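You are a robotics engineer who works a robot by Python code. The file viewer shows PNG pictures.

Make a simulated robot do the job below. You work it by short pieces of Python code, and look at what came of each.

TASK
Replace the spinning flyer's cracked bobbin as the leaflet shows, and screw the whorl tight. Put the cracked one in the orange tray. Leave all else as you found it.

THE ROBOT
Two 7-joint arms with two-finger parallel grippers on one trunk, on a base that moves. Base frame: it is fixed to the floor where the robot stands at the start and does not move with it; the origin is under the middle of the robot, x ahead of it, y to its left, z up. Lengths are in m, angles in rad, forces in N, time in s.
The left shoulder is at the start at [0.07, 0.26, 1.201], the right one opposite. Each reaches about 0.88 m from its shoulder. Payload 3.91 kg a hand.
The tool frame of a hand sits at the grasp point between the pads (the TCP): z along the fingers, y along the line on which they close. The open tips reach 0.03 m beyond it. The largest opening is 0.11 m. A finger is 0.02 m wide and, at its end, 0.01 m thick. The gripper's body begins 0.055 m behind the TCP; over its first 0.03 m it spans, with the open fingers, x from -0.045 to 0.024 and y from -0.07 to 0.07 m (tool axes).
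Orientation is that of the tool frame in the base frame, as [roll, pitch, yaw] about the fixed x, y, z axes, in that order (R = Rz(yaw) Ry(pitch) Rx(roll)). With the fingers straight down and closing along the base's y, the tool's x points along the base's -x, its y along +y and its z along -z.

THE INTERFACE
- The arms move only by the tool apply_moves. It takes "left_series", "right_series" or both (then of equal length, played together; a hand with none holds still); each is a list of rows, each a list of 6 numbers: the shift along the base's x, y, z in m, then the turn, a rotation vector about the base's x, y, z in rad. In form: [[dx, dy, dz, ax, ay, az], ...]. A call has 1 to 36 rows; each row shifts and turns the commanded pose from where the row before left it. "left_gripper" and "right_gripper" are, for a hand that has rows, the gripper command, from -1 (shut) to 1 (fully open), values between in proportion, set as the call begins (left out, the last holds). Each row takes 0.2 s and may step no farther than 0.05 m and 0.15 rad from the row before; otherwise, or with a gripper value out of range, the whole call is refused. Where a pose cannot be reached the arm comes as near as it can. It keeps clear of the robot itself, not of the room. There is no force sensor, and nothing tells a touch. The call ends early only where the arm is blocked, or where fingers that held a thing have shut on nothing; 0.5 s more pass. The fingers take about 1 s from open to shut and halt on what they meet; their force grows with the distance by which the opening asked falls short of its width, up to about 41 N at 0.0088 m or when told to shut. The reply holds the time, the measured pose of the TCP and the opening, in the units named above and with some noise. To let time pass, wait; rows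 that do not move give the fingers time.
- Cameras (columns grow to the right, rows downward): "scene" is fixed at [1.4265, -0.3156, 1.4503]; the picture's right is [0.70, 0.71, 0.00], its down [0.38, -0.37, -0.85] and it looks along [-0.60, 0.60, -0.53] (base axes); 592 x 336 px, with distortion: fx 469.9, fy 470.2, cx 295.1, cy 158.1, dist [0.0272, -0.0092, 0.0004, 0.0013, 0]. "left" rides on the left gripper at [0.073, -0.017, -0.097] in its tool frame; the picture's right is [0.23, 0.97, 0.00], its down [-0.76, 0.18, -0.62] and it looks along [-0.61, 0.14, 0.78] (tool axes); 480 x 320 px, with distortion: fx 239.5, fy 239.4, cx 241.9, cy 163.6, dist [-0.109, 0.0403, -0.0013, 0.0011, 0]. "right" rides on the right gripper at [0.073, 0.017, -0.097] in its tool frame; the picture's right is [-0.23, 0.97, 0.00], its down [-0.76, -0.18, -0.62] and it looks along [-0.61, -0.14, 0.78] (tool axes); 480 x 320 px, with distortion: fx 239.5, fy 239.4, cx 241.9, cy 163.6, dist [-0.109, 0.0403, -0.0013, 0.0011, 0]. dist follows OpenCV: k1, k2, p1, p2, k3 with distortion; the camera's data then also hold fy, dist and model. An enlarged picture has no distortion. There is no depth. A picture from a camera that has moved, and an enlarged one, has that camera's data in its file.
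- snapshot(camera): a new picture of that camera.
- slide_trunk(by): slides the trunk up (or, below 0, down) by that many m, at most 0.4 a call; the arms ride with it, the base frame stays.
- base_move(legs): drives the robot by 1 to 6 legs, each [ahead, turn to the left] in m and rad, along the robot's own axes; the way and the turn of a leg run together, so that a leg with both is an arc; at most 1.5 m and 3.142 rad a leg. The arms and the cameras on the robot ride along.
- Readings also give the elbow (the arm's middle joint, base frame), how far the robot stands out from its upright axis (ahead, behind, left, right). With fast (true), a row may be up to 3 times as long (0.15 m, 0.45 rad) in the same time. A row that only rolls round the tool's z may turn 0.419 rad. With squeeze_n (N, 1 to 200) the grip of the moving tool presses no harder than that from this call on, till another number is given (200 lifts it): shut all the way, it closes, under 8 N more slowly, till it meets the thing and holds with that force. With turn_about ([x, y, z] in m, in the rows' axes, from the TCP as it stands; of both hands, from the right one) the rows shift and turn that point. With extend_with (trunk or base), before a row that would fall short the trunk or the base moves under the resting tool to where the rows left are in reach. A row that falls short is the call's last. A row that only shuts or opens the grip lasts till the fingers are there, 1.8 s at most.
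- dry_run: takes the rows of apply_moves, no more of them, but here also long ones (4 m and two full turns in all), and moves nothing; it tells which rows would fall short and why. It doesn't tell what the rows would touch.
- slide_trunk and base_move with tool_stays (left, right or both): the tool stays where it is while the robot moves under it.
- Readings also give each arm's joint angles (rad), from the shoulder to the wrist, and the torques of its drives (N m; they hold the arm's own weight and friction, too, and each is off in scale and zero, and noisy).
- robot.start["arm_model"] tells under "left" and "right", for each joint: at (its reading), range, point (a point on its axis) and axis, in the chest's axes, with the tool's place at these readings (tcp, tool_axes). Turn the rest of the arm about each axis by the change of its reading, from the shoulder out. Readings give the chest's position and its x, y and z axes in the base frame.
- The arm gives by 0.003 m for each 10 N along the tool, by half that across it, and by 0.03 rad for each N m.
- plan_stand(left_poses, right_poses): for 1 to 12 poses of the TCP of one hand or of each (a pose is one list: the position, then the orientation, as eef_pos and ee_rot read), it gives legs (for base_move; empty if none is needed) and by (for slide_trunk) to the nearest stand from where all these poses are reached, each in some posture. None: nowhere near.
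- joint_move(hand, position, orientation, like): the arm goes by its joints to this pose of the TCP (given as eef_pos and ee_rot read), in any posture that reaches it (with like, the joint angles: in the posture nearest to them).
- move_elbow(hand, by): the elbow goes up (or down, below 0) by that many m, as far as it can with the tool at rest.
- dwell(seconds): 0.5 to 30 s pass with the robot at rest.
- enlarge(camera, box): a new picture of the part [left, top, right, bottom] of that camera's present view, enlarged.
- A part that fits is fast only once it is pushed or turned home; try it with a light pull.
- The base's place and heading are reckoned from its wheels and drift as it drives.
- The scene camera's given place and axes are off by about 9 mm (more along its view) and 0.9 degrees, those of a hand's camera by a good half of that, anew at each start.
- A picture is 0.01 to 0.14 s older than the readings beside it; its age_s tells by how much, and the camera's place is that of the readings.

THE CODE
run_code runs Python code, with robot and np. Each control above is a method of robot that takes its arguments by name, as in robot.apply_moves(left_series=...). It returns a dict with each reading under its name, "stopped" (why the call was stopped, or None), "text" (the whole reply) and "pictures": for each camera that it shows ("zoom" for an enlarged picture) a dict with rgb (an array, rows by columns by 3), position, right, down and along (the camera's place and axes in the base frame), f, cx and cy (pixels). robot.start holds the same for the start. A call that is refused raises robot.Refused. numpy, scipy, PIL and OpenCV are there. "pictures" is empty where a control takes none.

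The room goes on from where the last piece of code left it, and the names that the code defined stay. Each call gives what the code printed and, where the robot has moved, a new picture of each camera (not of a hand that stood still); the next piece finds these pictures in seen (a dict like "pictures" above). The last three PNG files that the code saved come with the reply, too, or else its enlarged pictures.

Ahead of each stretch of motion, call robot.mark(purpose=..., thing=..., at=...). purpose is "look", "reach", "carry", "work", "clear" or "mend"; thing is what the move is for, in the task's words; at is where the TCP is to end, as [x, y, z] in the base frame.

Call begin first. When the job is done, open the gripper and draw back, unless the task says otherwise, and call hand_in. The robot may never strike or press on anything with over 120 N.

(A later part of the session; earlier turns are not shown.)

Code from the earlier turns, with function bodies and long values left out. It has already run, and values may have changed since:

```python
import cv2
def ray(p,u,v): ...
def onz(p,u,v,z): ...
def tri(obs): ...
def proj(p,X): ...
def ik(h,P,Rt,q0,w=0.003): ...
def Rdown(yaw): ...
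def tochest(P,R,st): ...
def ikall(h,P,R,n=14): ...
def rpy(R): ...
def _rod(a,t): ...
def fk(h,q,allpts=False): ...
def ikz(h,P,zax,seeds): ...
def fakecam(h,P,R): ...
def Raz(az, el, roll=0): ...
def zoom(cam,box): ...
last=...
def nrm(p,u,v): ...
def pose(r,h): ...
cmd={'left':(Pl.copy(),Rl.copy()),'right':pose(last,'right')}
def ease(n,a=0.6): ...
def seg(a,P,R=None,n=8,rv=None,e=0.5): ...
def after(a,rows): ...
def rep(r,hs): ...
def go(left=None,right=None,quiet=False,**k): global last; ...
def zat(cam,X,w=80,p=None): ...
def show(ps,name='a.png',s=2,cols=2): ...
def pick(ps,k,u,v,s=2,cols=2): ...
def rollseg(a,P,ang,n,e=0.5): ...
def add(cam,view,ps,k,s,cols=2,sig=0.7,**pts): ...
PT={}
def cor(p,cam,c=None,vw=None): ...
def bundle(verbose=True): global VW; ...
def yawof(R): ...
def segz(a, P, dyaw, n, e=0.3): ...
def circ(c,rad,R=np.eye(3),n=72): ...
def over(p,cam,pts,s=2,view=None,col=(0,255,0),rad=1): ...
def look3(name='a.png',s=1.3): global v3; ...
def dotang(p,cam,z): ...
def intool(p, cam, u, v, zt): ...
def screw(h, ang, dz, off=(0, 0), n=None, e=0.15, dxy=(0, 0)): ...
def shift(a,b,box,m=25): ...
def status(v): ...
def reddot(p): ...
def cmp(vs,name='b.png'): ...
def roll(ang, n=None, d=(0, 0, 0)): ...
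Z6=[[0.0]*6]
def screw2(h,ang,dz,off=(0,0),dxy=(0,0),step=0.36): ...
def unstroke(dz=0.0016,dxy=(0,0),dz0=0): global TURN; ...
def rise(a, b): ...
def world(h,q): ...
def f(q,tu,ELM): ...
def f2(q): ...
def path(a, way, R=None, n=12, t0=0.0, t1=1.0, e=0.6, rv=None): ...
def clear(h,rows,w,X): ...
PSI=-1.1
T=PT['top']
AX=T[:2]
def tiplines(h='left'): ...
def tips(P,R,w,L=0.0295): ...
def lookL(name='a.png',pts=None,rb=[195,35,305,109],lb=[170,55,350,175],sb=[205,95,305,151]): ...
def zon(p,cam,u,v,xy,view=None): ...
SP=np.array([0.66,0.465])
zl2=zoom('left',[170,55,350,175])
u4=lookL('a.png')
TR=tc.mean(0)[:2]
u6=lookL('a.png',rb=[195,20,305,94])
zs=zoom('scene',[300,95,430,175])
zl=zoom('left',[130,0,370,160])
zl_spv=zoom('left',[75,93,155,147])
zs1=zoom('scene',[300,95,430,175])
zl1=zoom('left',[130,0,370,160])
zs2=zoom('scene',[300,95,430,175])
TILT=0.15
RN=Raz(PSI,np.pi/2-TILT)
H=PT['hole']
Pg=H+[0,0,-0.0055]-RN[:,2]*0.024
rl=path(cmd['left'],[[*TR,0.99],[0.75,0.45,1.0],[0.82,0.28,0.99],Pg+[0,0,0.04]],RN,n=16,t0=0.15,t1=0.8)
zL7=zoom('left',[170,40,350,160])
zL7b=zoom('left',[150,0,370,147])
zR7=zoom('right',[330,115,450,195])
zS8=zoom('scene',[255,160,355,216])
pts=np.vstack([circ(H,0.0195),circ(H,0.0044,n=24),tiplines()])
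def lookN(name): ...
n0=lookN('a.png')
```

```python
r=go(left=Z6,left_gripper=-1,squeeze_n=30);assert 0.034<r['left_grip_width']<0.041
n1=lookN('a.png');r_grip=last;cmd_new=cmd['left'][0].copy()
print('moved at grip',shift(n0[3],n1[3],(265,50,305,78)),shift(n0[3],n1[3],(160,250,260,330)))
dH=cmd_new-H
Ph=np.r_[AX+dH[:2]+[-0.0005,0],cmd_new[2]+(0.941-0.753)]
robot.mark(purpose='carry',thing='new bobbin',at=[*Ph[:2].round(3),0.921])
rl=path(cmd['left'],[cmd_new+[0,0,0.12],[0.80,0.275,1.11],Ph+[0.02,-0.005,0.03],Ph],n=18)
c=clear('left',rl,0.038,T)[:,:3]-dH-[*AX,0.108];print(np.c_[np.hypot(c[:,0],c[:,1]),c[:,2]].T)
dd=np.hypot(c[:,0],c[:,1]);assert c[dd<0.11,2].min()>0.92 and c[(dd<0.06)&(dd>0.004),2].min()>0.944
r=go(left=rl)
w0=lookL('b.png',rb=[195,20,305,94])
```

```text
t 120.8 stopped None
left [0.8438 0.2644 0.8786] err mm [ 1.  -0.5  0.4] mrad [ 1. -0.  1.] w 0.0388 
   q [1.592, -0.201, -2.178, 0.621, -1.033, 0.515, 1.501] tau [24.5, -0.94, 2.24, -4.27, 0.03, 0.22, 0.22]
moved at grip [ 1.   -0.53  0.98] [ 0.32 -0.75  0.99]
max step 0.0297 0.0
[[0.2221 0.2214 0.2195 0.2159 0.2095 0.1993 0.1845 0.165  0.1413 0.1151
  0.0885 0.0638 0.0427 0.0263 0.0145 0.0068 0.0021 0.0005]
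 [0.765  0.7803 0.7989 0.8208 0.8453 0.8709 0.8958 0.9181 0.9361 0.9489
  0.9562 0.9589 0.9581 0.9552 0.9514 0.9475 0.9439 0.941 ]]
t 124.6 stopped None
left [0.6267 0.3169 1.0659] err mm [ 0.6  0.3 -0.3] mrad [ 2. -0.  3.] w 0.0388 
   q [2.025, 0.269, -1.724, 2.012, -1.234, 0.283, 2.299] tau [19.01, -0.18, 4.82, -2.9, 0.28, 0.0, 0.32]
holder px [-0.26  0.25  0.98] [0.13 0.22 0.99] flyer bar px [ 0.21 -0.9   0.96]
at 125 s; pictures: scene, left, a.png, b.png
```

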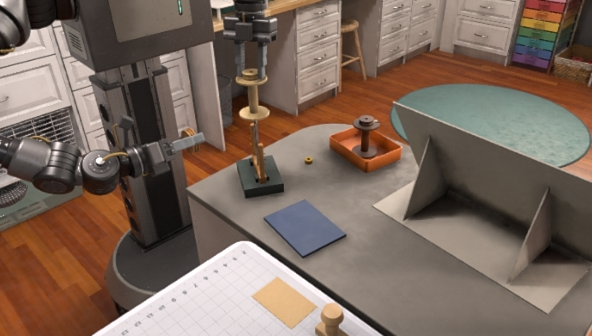

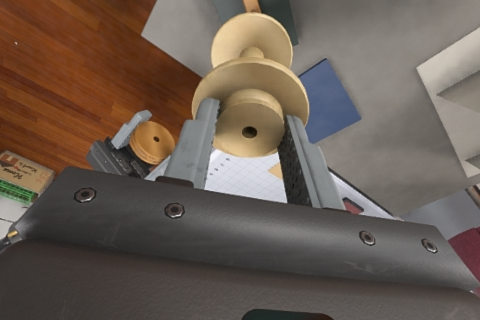

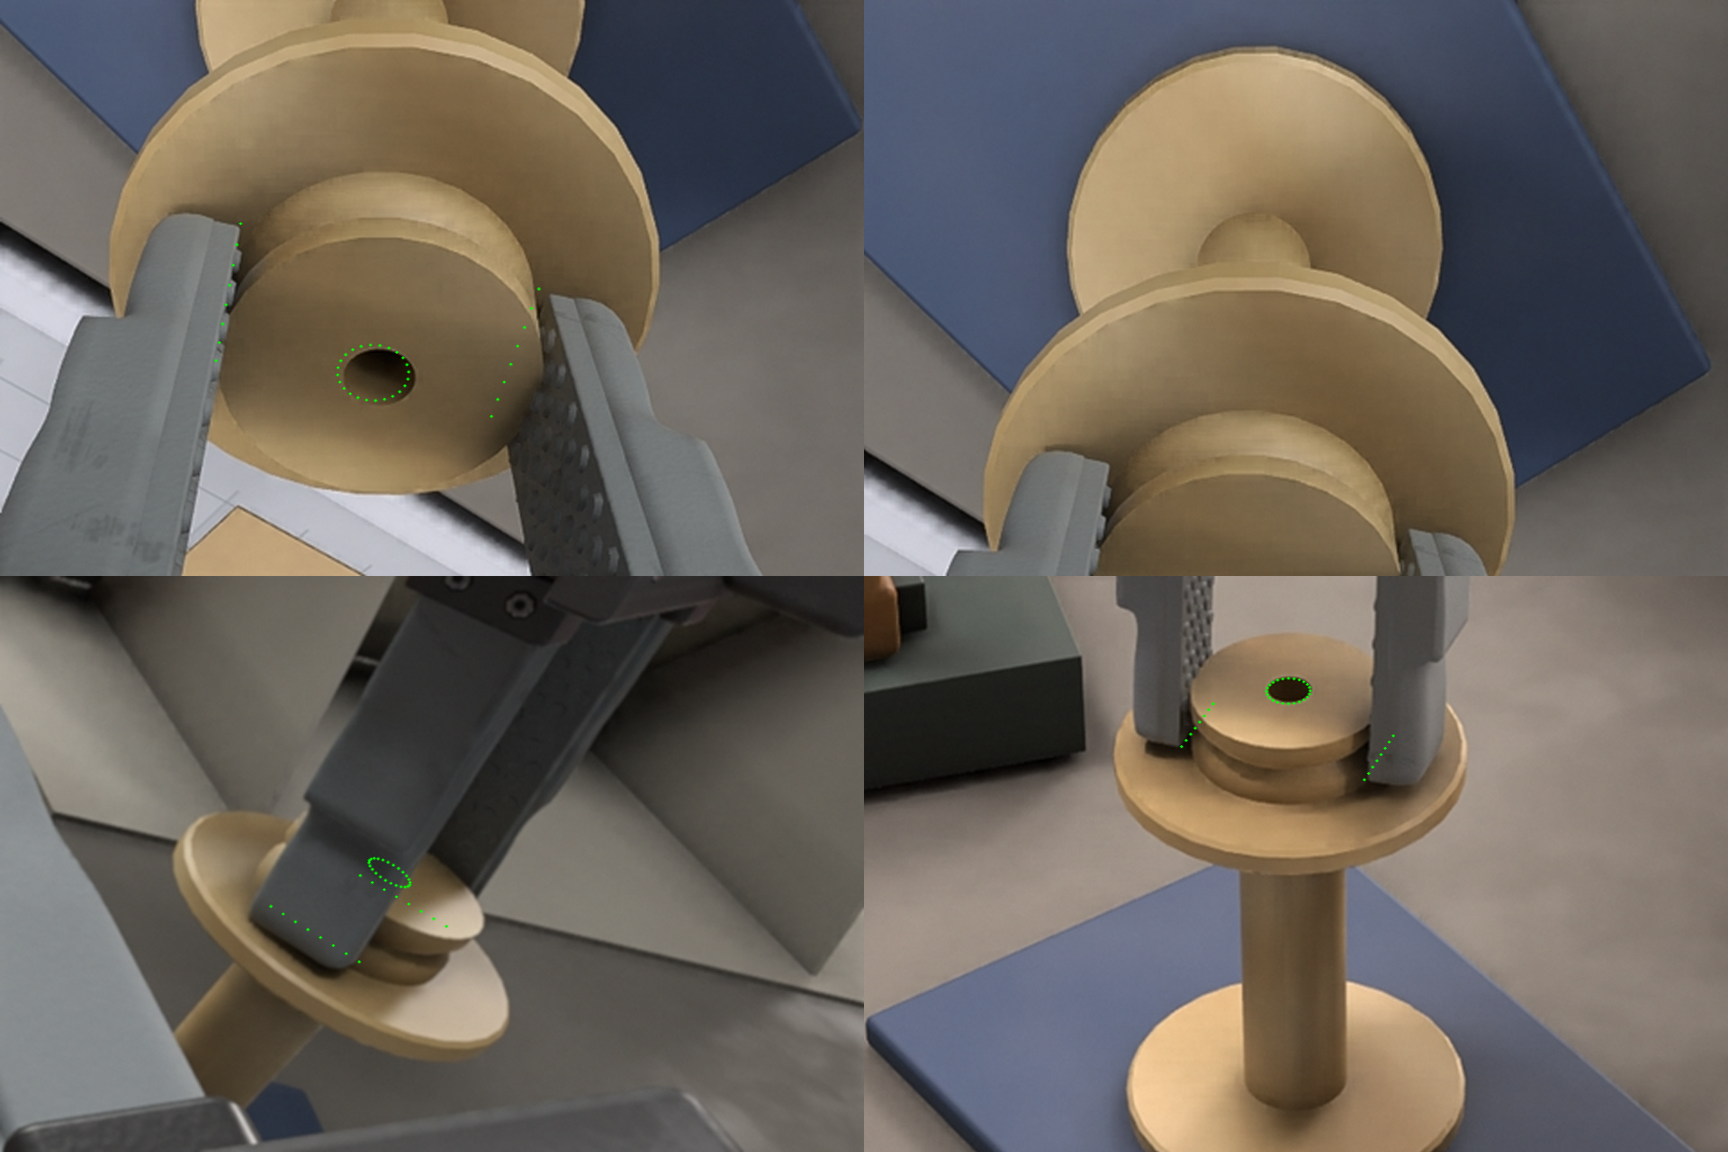

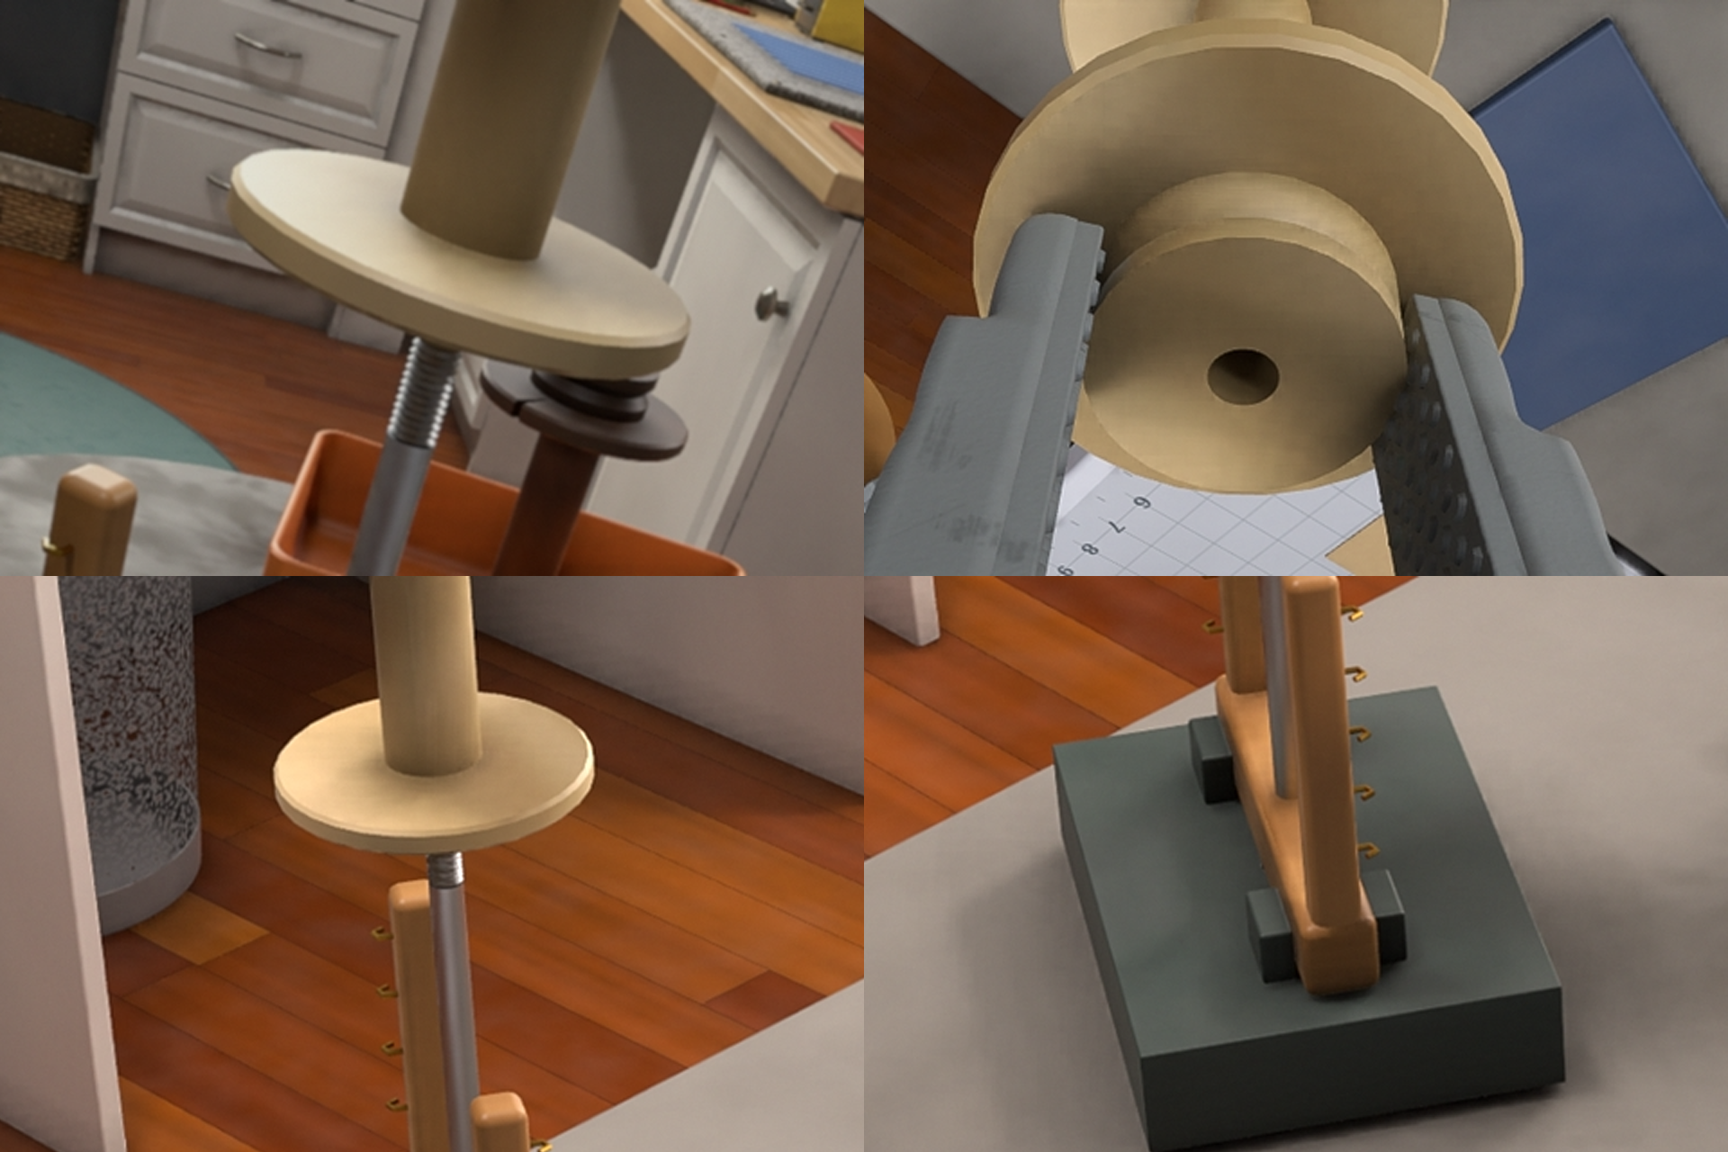

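```python
def rect(p,cam,z0,z1,half=0.04,res=0.0001,view=None):
    q=cor(p,cam,vw=VW.get(view));d=AX-q['position'][:2];d/=np.linalg.norm(d);lat=np.array([d[1],-d[0],0])
    s=np.arange(-half,half+res/2,res);z=np.arange(z1,z0,-res)
    X=np.array([*AX,0])+s[None,:,None]*lat+z[:,None,None]*np.array([0,0,1])-q['position']
    u=q['cx']+q['f']*(X@q['right'])/(X@q['along']);v=q['cy']+q['f']*(X@q['down'])/(X@q['along'])
    return cv2.remap(p['rgb'],u.astype(np.float32),v.astype(np.float32),cv2.INTER_CUBIC),s,z,lat[:2]
def edges(rc,za,zb,rad,tol=0.0028):
    im,s,z,lat=rc;m=(z>=za)&(z<=zb);pr=np.sqrt(im[m].astype(float)).mean(0);g=np.linalg.norm(np.gradient(pr,axis=0),axis=1);o=[]
    for sg in (-1,1):
        k=np.where(np.abs(s-sg*rad)<tol)[0];j=k[g[k].argmax()];w=g[j-2:j+3]**2;o.append((s[j-2:j+3]*w).sum()/w.sum())
    return np.array([(o[0]+o[1])/2,(o[1]-o[0])/2])*1e3
def grid(rc,rads):
    im=rc[0].copy();s=rc[1]
    for r_ in rads:
        for sg in (-1,1): im[::6,np.argmin(np.abs(s-sg*r_))]=(0,255,0)
    for zz in np.arange(0.75,1.1,0.01):
        if rc[2].min()<zz<rc[2].max():
            j=np.argmin(np.abs(rc[2]-zz));im[j,:30]=(255,255,0);cv2.putText(im,'%.2f'%zz,(32,j+5),0,0.5,(255,255,0))
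    return im
def align(zs,name='a.png'):
    a=rect(zoom('right',[185,5,335,105]),'right',0.885,1.0,view='R5');b=rect(zoom('scene',[205,88,305,144]),'scene',0.885,1.0)
    for n,rc in (('right',a),('scene',b)):
        print(n,rc[3],'shaft',edges(rc,0.903,0.913,0.004,0.001).round(2),edges(rc,0.89,0.90,0.004,0.001).round(2),'barrel',[edges(rc,z,z+0.008,0.011).round(2) for z in zs])
    show([grid(a,[0.004,0.011,0.036]),grid(b,[0.004,0.011,0.036])],name,s=1);return a,b
a_,b_=align([0.952,0.965,0.975,0.99])
for n,rc in (('right',rect(u6[0],'right',0.885,1.0,view='R5')),('scene',rect(u6[2],'scene',0.885,1.0))):
    print('old',n,'shaft',edges(rc,0.895,0.905,0.004,0.001).round(2),[edges(rc,z,z+0.008,0.011).round(2) for z in (0.94,0.952,0.965)])
```

```text
right [ 0.9801 -0.1985] shaft [-0.24  4.25] [-0.3  4.3] barrel [array([-0.61, 10.81]), array([-0.66, 10.75]), array([-0.74, 10.65]), array([-0.23, 12.25])]
scene [0.6142 0.7891] shaft [0.19 3.92] [0.11 4.09] barrel [array([-0.72, 10.6 ]), array([-0.41, 11.19]), array([-0.44, 11.16]), array([-0.36, 11.14])]
old right shaft [-0.2   4.21] [array([ 0.64, 10.76]), array([ 0.61, 10.8 ]), array([ 0.62, 10.81])]
old scene shaft [0.2 4. ] [array([ 0.55, 10.65]), array([ 1.14, 10.84]), array([ 0.8, 11.2])]
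at 125 s; pictures: a.png
```

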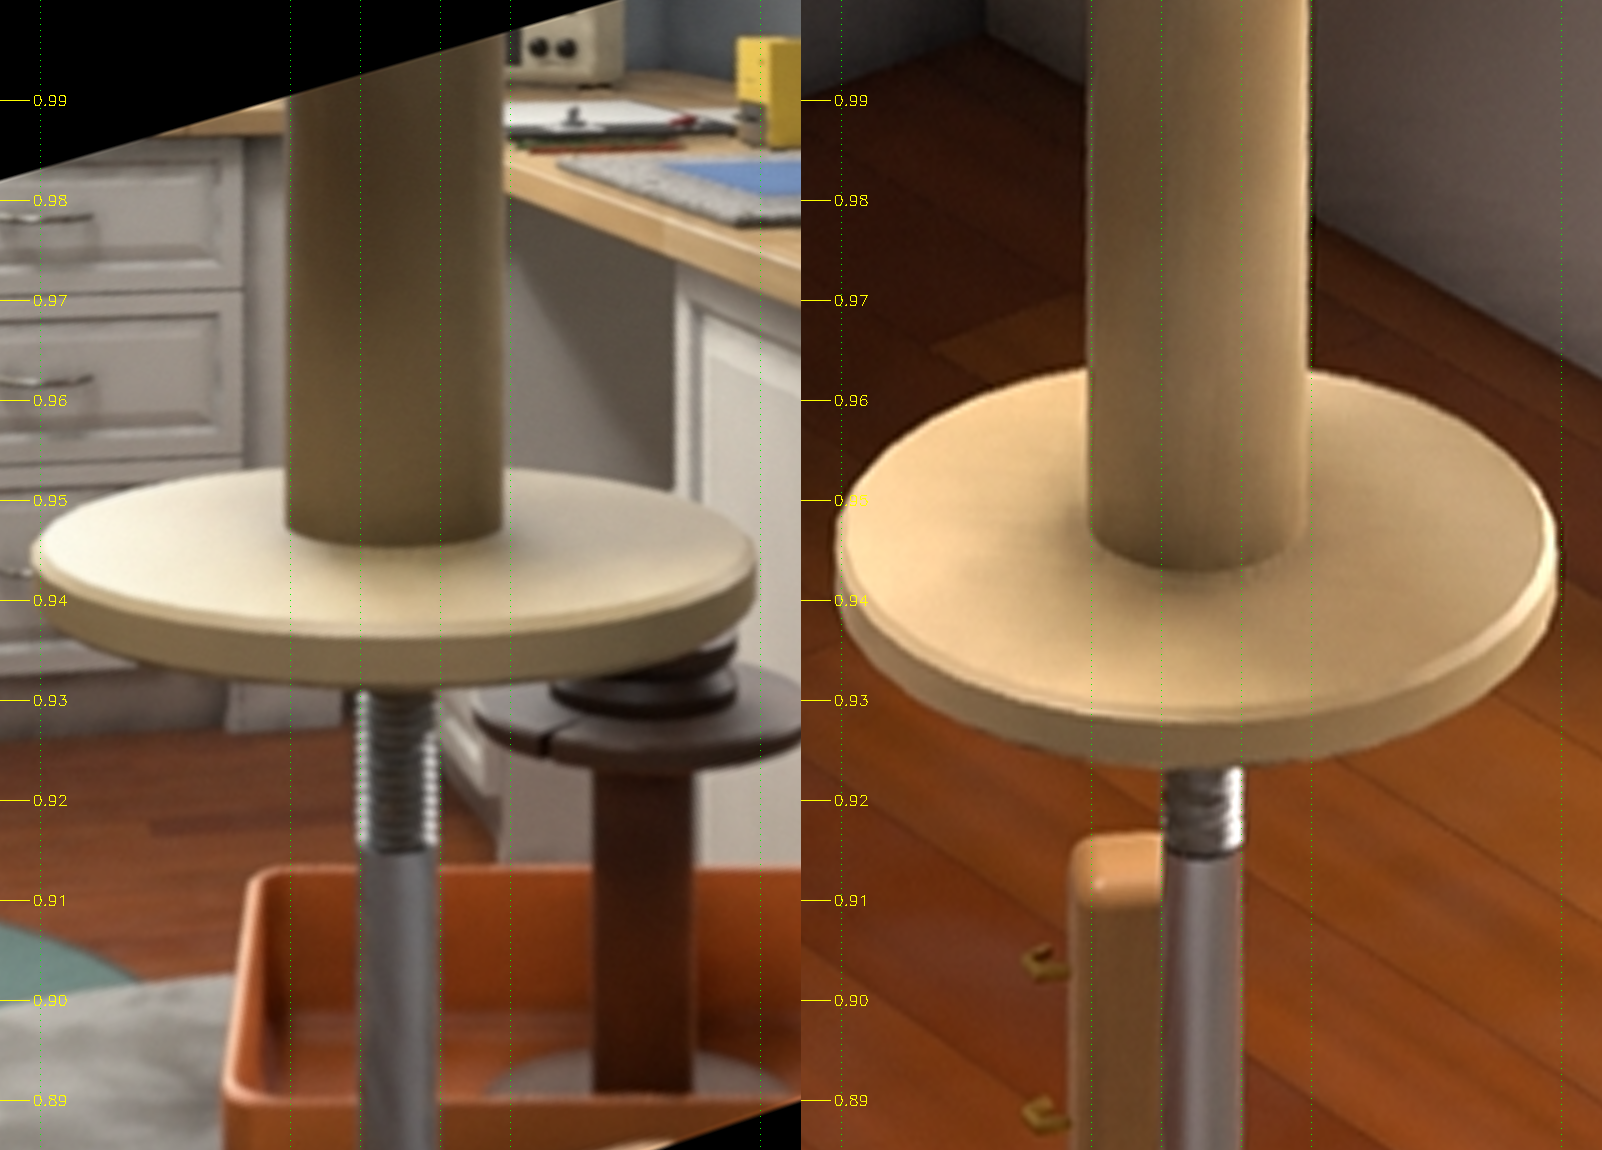

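```python
r=go(left=[[0.0003,0.0003,-0.002,0,0,0],[0.0002,0.0001,-0.003,0,0,0],[0,0,-0.003,0,0,0],[0,0,-0.002,0,0,0],[0,0,-0.002,0,0,0]])
a_,b_=align([0.945,0.955,0.965])
zl=zoom('left',[170,55,350,175]);print('in hand',shift(w0[1],zl,(185,185,235,230)),shift(w0[1],zl,(180,3,260,40)))
```

```text
t 125.9 stopped None
left [0.6283 0.3165 1.0544] err mm [ 1.7 -0.5  0.2] mrad [ 2. -1.  2.] w 0.0388 
   q [2.0, 0.269, -1.735, 2.016, -1.229, 0.255, 2.295] tau [19.22, 0.26, 5.01, -3.45, 0.33, 0.02, 0.27]
right [ 0.98   -0.1989] shaft [-0.35  4.34] [-0.31  4.29] barrel [array([-0.04, 10.75]), array([-0.05, 10.75]), array([-0.04, 10.75])]
scene [0.6142 0.7891] shaft [0.36 3.75] [0.11 4.08] barrel [array([ 0.88, 10.99]), array([ 0.8 , 11.19]), array([ 0.8 , 11.19])]
in hand [-0.02  0.02  1.  ] [-0.02  0.01  1.  ]
at 126 s; pictures: scene, left, a.png
```

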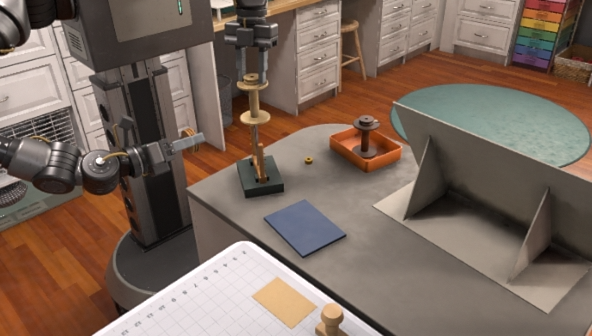

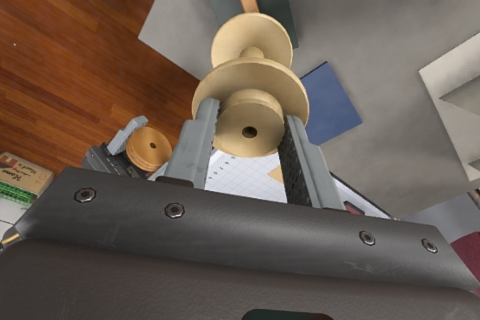

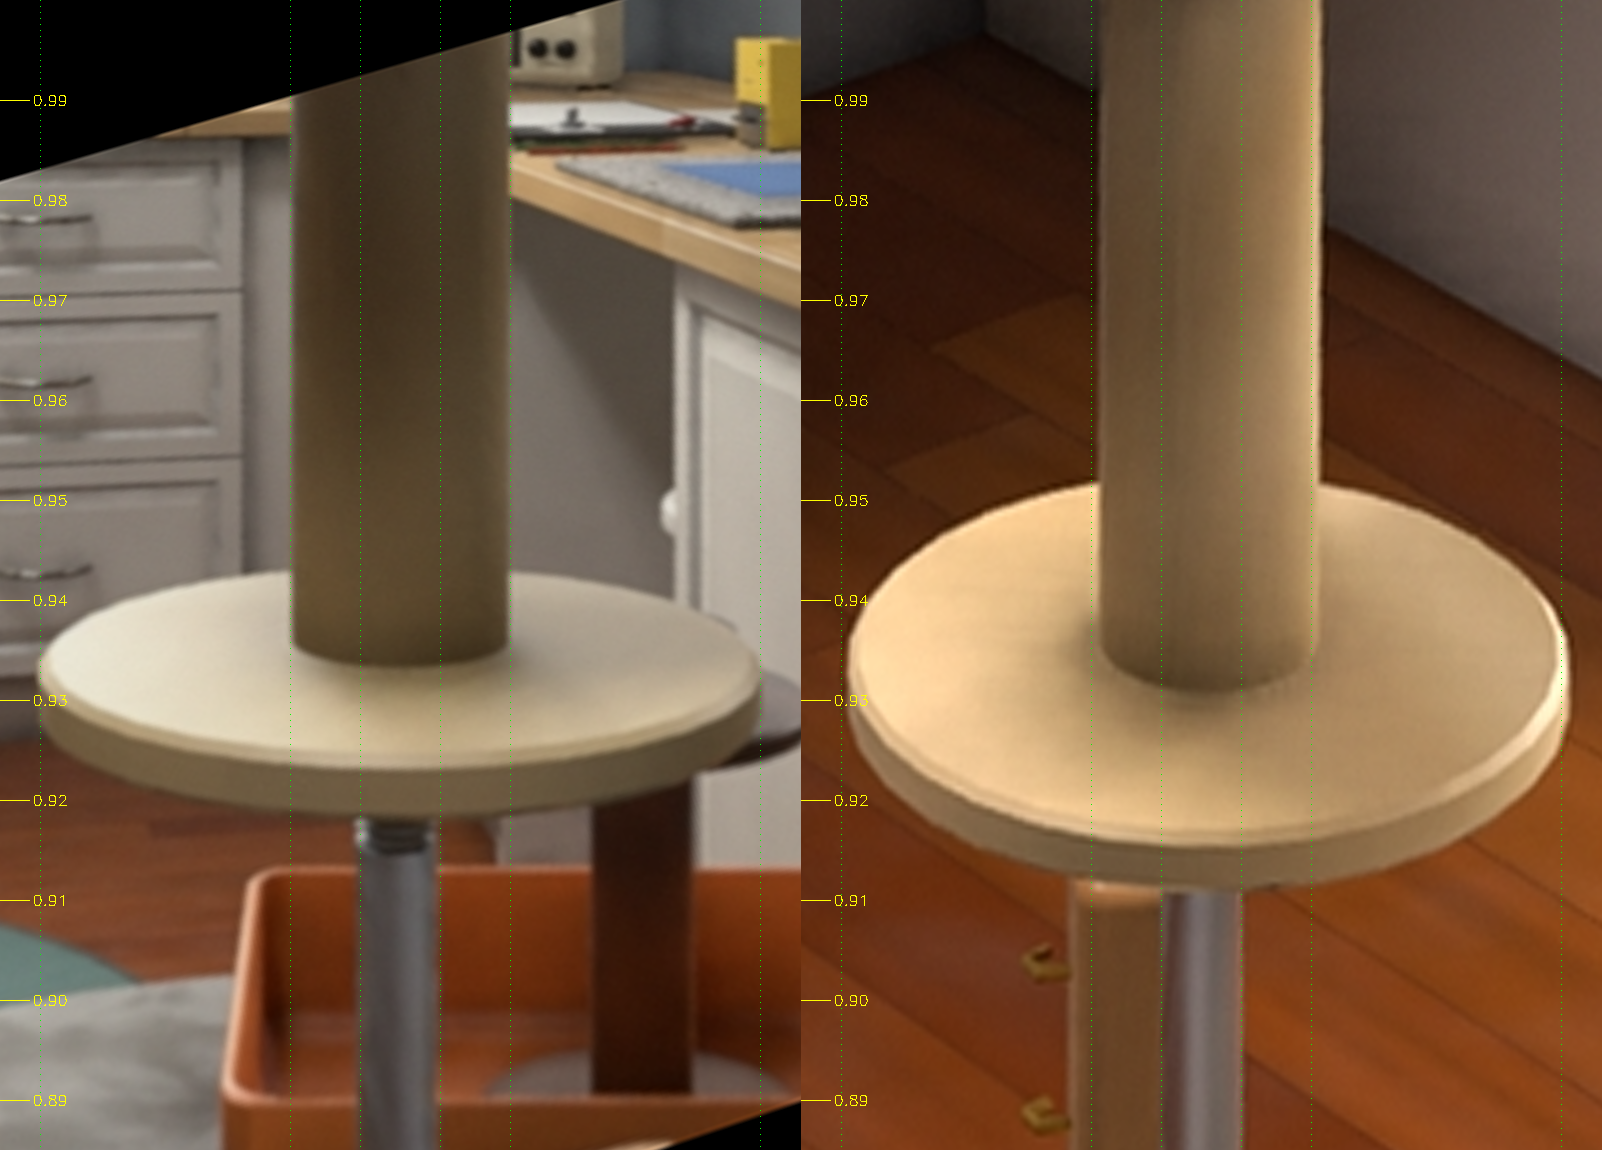

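```python
r=go(left=[[-0.0002,-0.0003,-0.003,0,0,0],[-0.0001,-0.0001,-0.005,0,0,0]]+[[0,0,-0.007,0,0,0]]*4+[[0,0,-0.004,0,0,0]])
zl=zoom('left',[170,55,350,175]);s1=shift(w0[1],zl,(180,3,260,40));print('in hand',s1)
def barrel(zs):
    a=rect(zoom('right',[185,5,335,105]),'right',0.86,1.0,view='R5');b=rect(zoom('scene',[205,100,305,156]),'scene',0.86,1.0)
    for n,rc in (('right',a),('scene',b)): print(n,[edges(rc,z,z+0.008,0.011).round(2) for z in zs])
barrel([0.92,0.935,0.95])
assert abs(s1[1])<1.5 and r['left_eef_pos'][2]-cmd['left'][0][2]<0.0025
r=go(left=seg(cmd['left'],[*cmd['left'][0][:2],0.924],n=11,e=0.4))
w1=lookL('a.png');print('in hand',shift(w0[1],w1[1],(180,3,260,40)))
```

```text
t 127.8 stopped None
left [0.6283 0.3161 1.0151] err mm [ 2.  -0.5  0.9] mrad [ 2. -1.  2.] w 0.0388 
   q [1.932, 0.258, -1.787, 2.028, -1.194, 0.161, 2.3] tau [20.24, 0.2, 4.65, -1.63, 0.3, 0.16, 0.35]
in hand [-0.03  0.03  1.  ]
right [array([-0.9 , 10.81]), array([-0.51, 10.8 ]), array([-0.5, 10.8])]
scene [array([ 0.1 , 11.18]), array([ 0.15, 11.15]), array([ 0.25, 11.15])]
t 130.5 stopped None
left [0.6276 0.3164 0.9248] err mm [ 1.3 -0.2  0.8] mrad [ 2. -1.  2.] w 0.0388 
   q [1.758, 0.234, -1.887, 1.995, -1.134, -0.038, 2.25] tau [20.98, 0.23, 4.78, -0.21, 0.23, 0.12, 0.31]
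holder px [-0.2   0.18  0.99] [0.14 0.27 0.99] flyer bar px [ 0.13 -0.94  0.97]
in hand [-0.1   0.13  0.95]
at 131 s; pictures: scene, left, a.png
```

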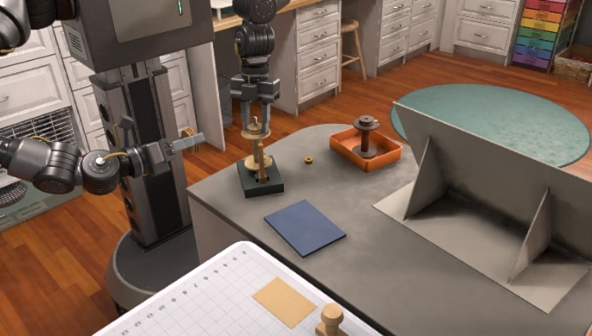

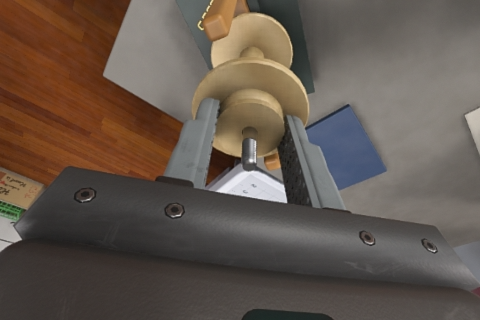

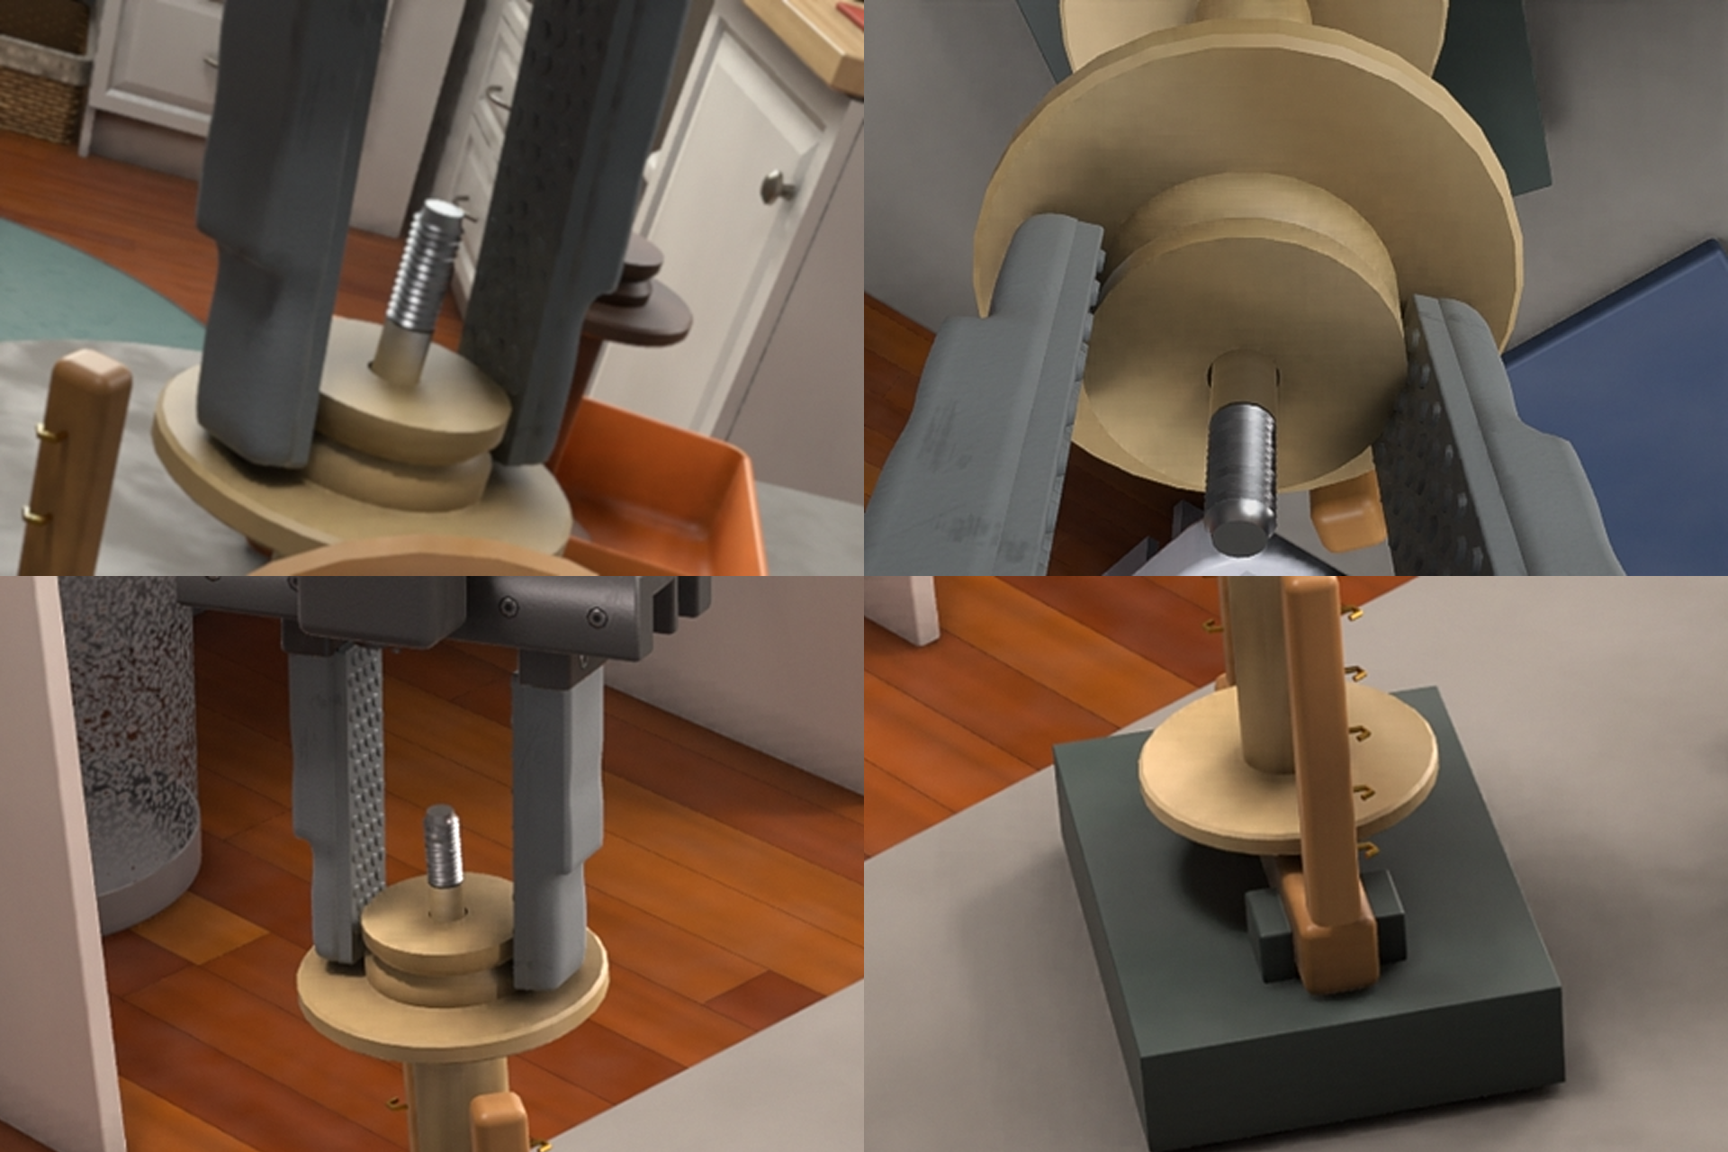

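```python
robot.mark(purpose='work',thing='new bobbin',at=[0.627,0.316,0.92])
r=go(left=[[0.0002,0,-0.003,0,0,0],[0,0,-0.002,0,0,0],[0,0,-0.002,0,0,0]])
w2=lookL('a.png')
def sidebyside(vs,name='b.png',z0=0.87,z1=0.95):
    show([grid(rect(v[0],'right',z0,z1,view='R5'),[0.004]) for v in vs]+[grid(rect(v[2],'scene',z0,z1),[0.004]) for v in vs],name,s=0.75,cols=len(vs))
sidebyside([u4,w2])
```

```text
t 131.4 stopped None
left [0.6265 0.3171 0.9203] err mm [-0.   0.5  3.3] mrad [ 3. -3.  2.] w 0.0388 
   q [1.747, 0.23, -1.89, 1.988, -1.133, -0.047, 2.244] tau [17.2, -1.83, 4.02, -0.83, 0.07, 0.04, 0.16]
holder px [-0.22  0.18  0.99] [0.14 0.28 0.99] flyer bar px [ 0.13 -1.03  0.96]
at 131 s; pictures: scene, left, a.png, b.png
```

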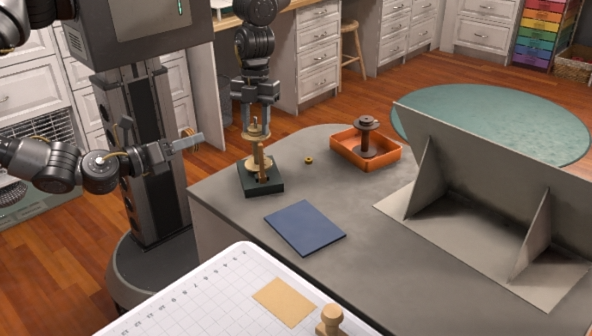

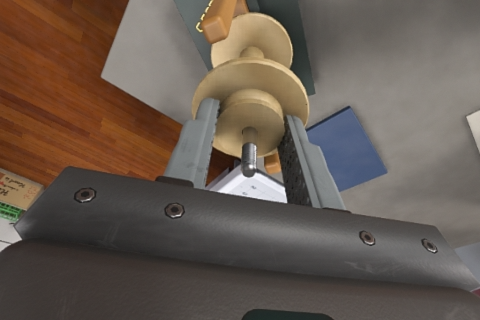

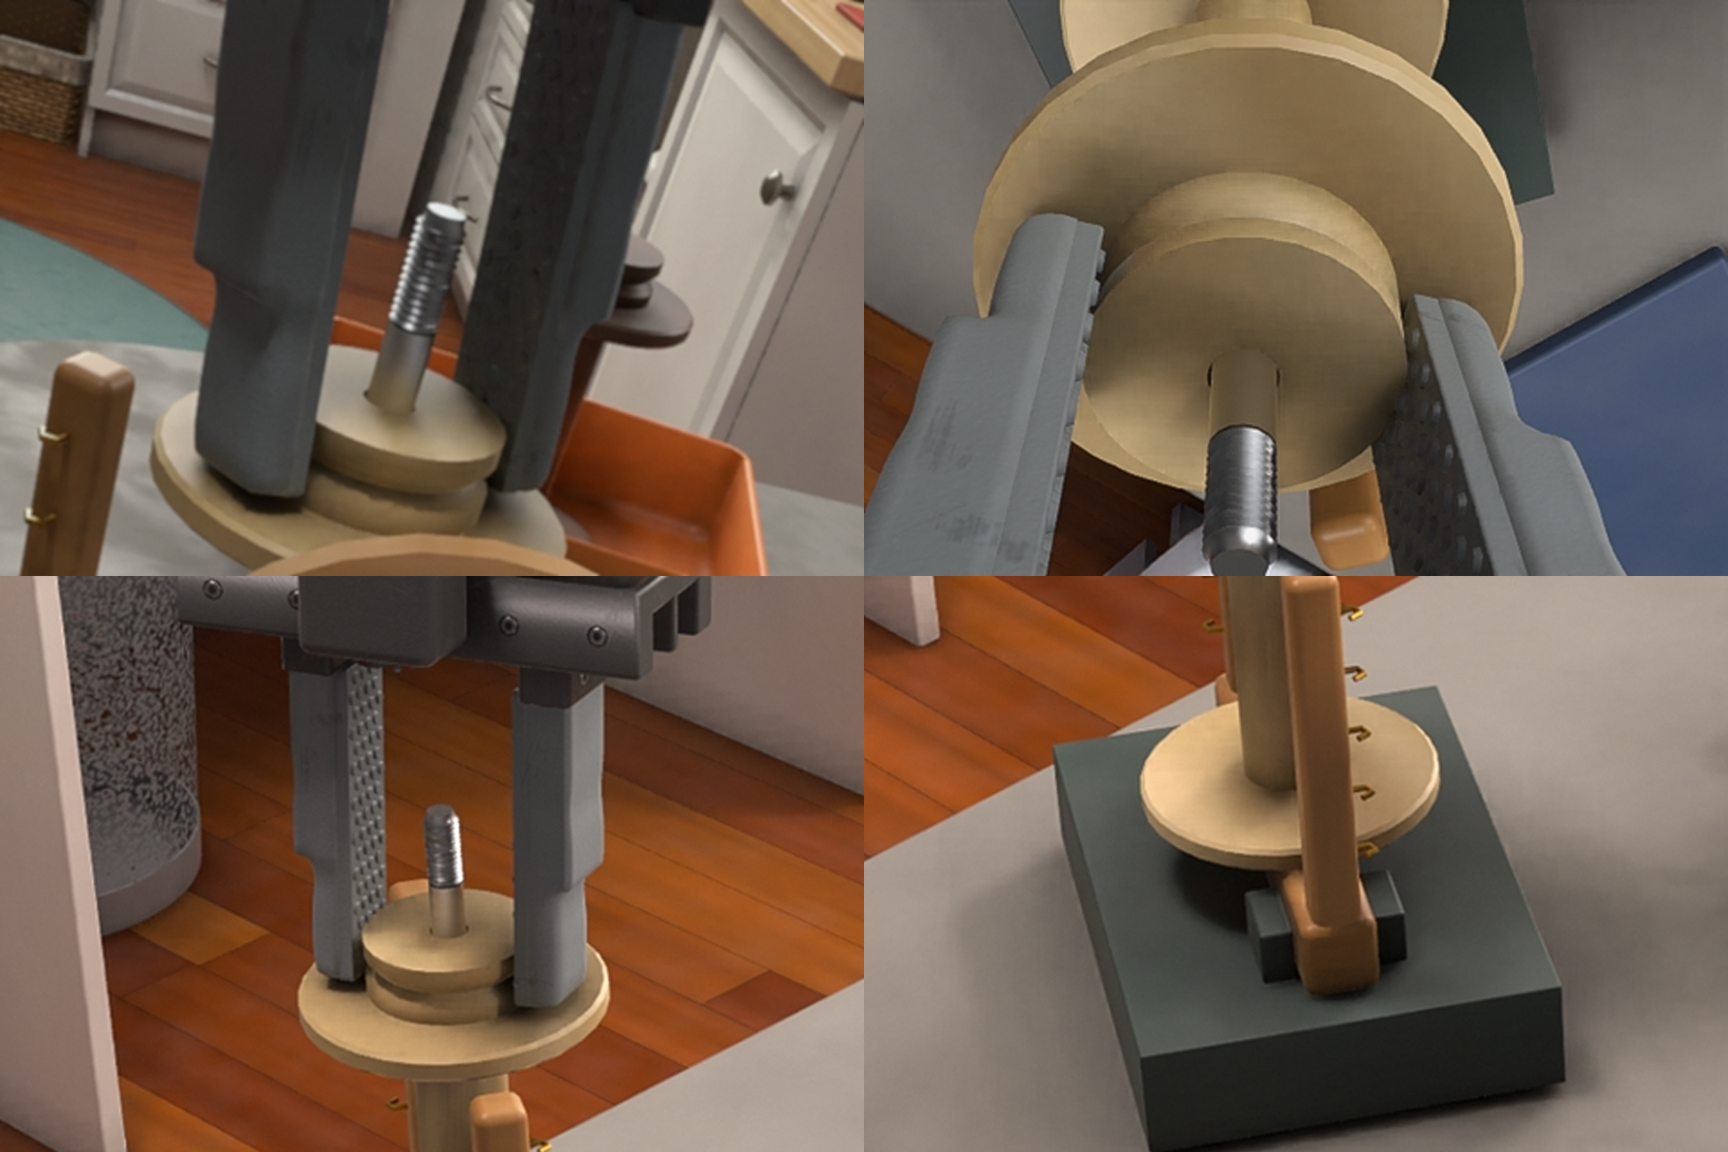

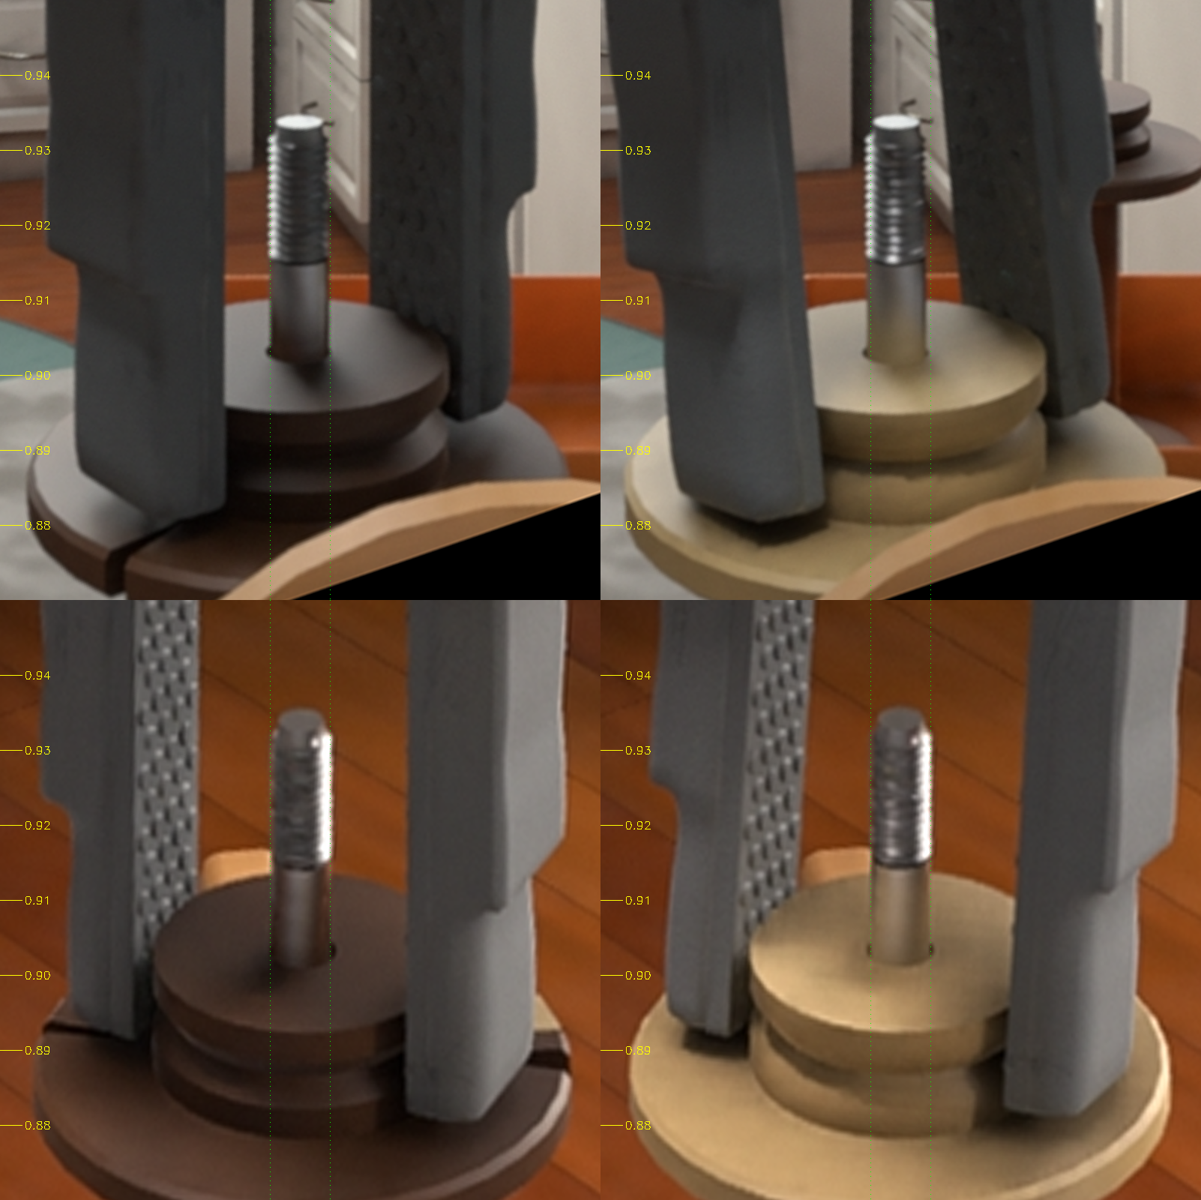

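```python
robot.mark(purpose='clear',thing='new bobbin',at=[0.627,0.317,0.975])
r=go(left=[[0,0,0.0025,0,0,0]]+Z6*2,left_gripper=0.05)
w3=lookL('c.png')
robot.mark(purpose='reach',thing='spacer',at=[*SP,0.778])
rl=[[0,0,0.008,0,0,0],[0,0,0.016,0,0,0],[0,0,0.02,0,0,0]];a=after(cmd['left'],rl)
rl+=path(a,[a[0]+[0,0,0.08],[*SP,1.03],[*SP,0.92],[*SP,0.79]],Rdown(PSI),n=14,t0=0.2,t1=0.8)+[[0,0,-0.008,0,0,0],[0,0,-0.0042,0,0,0]]
print(clear('left',rl,0.05,T)[2:9])
r=go(left=rl,left_gripper=0.05)
zl3=zoom('left',[170,55,350,175]);zs3=zat('scene',[*SP,0.76],100)
print(shift(zl2,zl3,(190,170,235,225)))
show([zs3,zl3],s=1.6)
```

```text
t 132.1 stopped None
left [0.6268 0.3167 0.9202] err mm [0.3 0.1 0.7] mrad [ 3. -3.  2.] w 0.0576 
   q [1.749, 0.23, -1.89, 1.988, -1.134, -0.049, 2.246] tau [19.01, 0.21, 3.8, 0.4, 0.15, 0.11, 0.28]
holder px [-0.22  0.18  0.99] [0.14 0.28 0.99] flyer bar px [ 0.13 -0.96  0.97]
max step 0.036 0.021
[[0.6265 0.3166 0.9635 0.9304 0.0262]
 [0.6268 0.3176 0.9736 0.9405 0.0277]
 [0.6277 0.3216 0.9853 0.9522 0.0317]
 [0.6297 0.3308 0.9971 0.964  0.037 ]
 [0.6333 0.3464 1.0062 0.9732 0.0446]
 [0.6382 0.3683 1.0093 0.9764 0.0547]
 [0.6439 0.3938 1.0033 0.9705 0.0663]]
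t 136.3 stopped None
left [0.6605 0.4658 0.7768] err mm [ 0.5  0.8 -1. ] mrad [-4.  3. -3.] w 0.0575 
   q [1.511, 0.456, -2.093, 1.749, -1.035, -0.141, 1.772] tau [20.33, -0.58, 4.48, 1.29, -0.03, 0.08, 0.3]
[1.02 0.43 0.98]
at 136 s; pictures: scene, left, c.png, a.png
```

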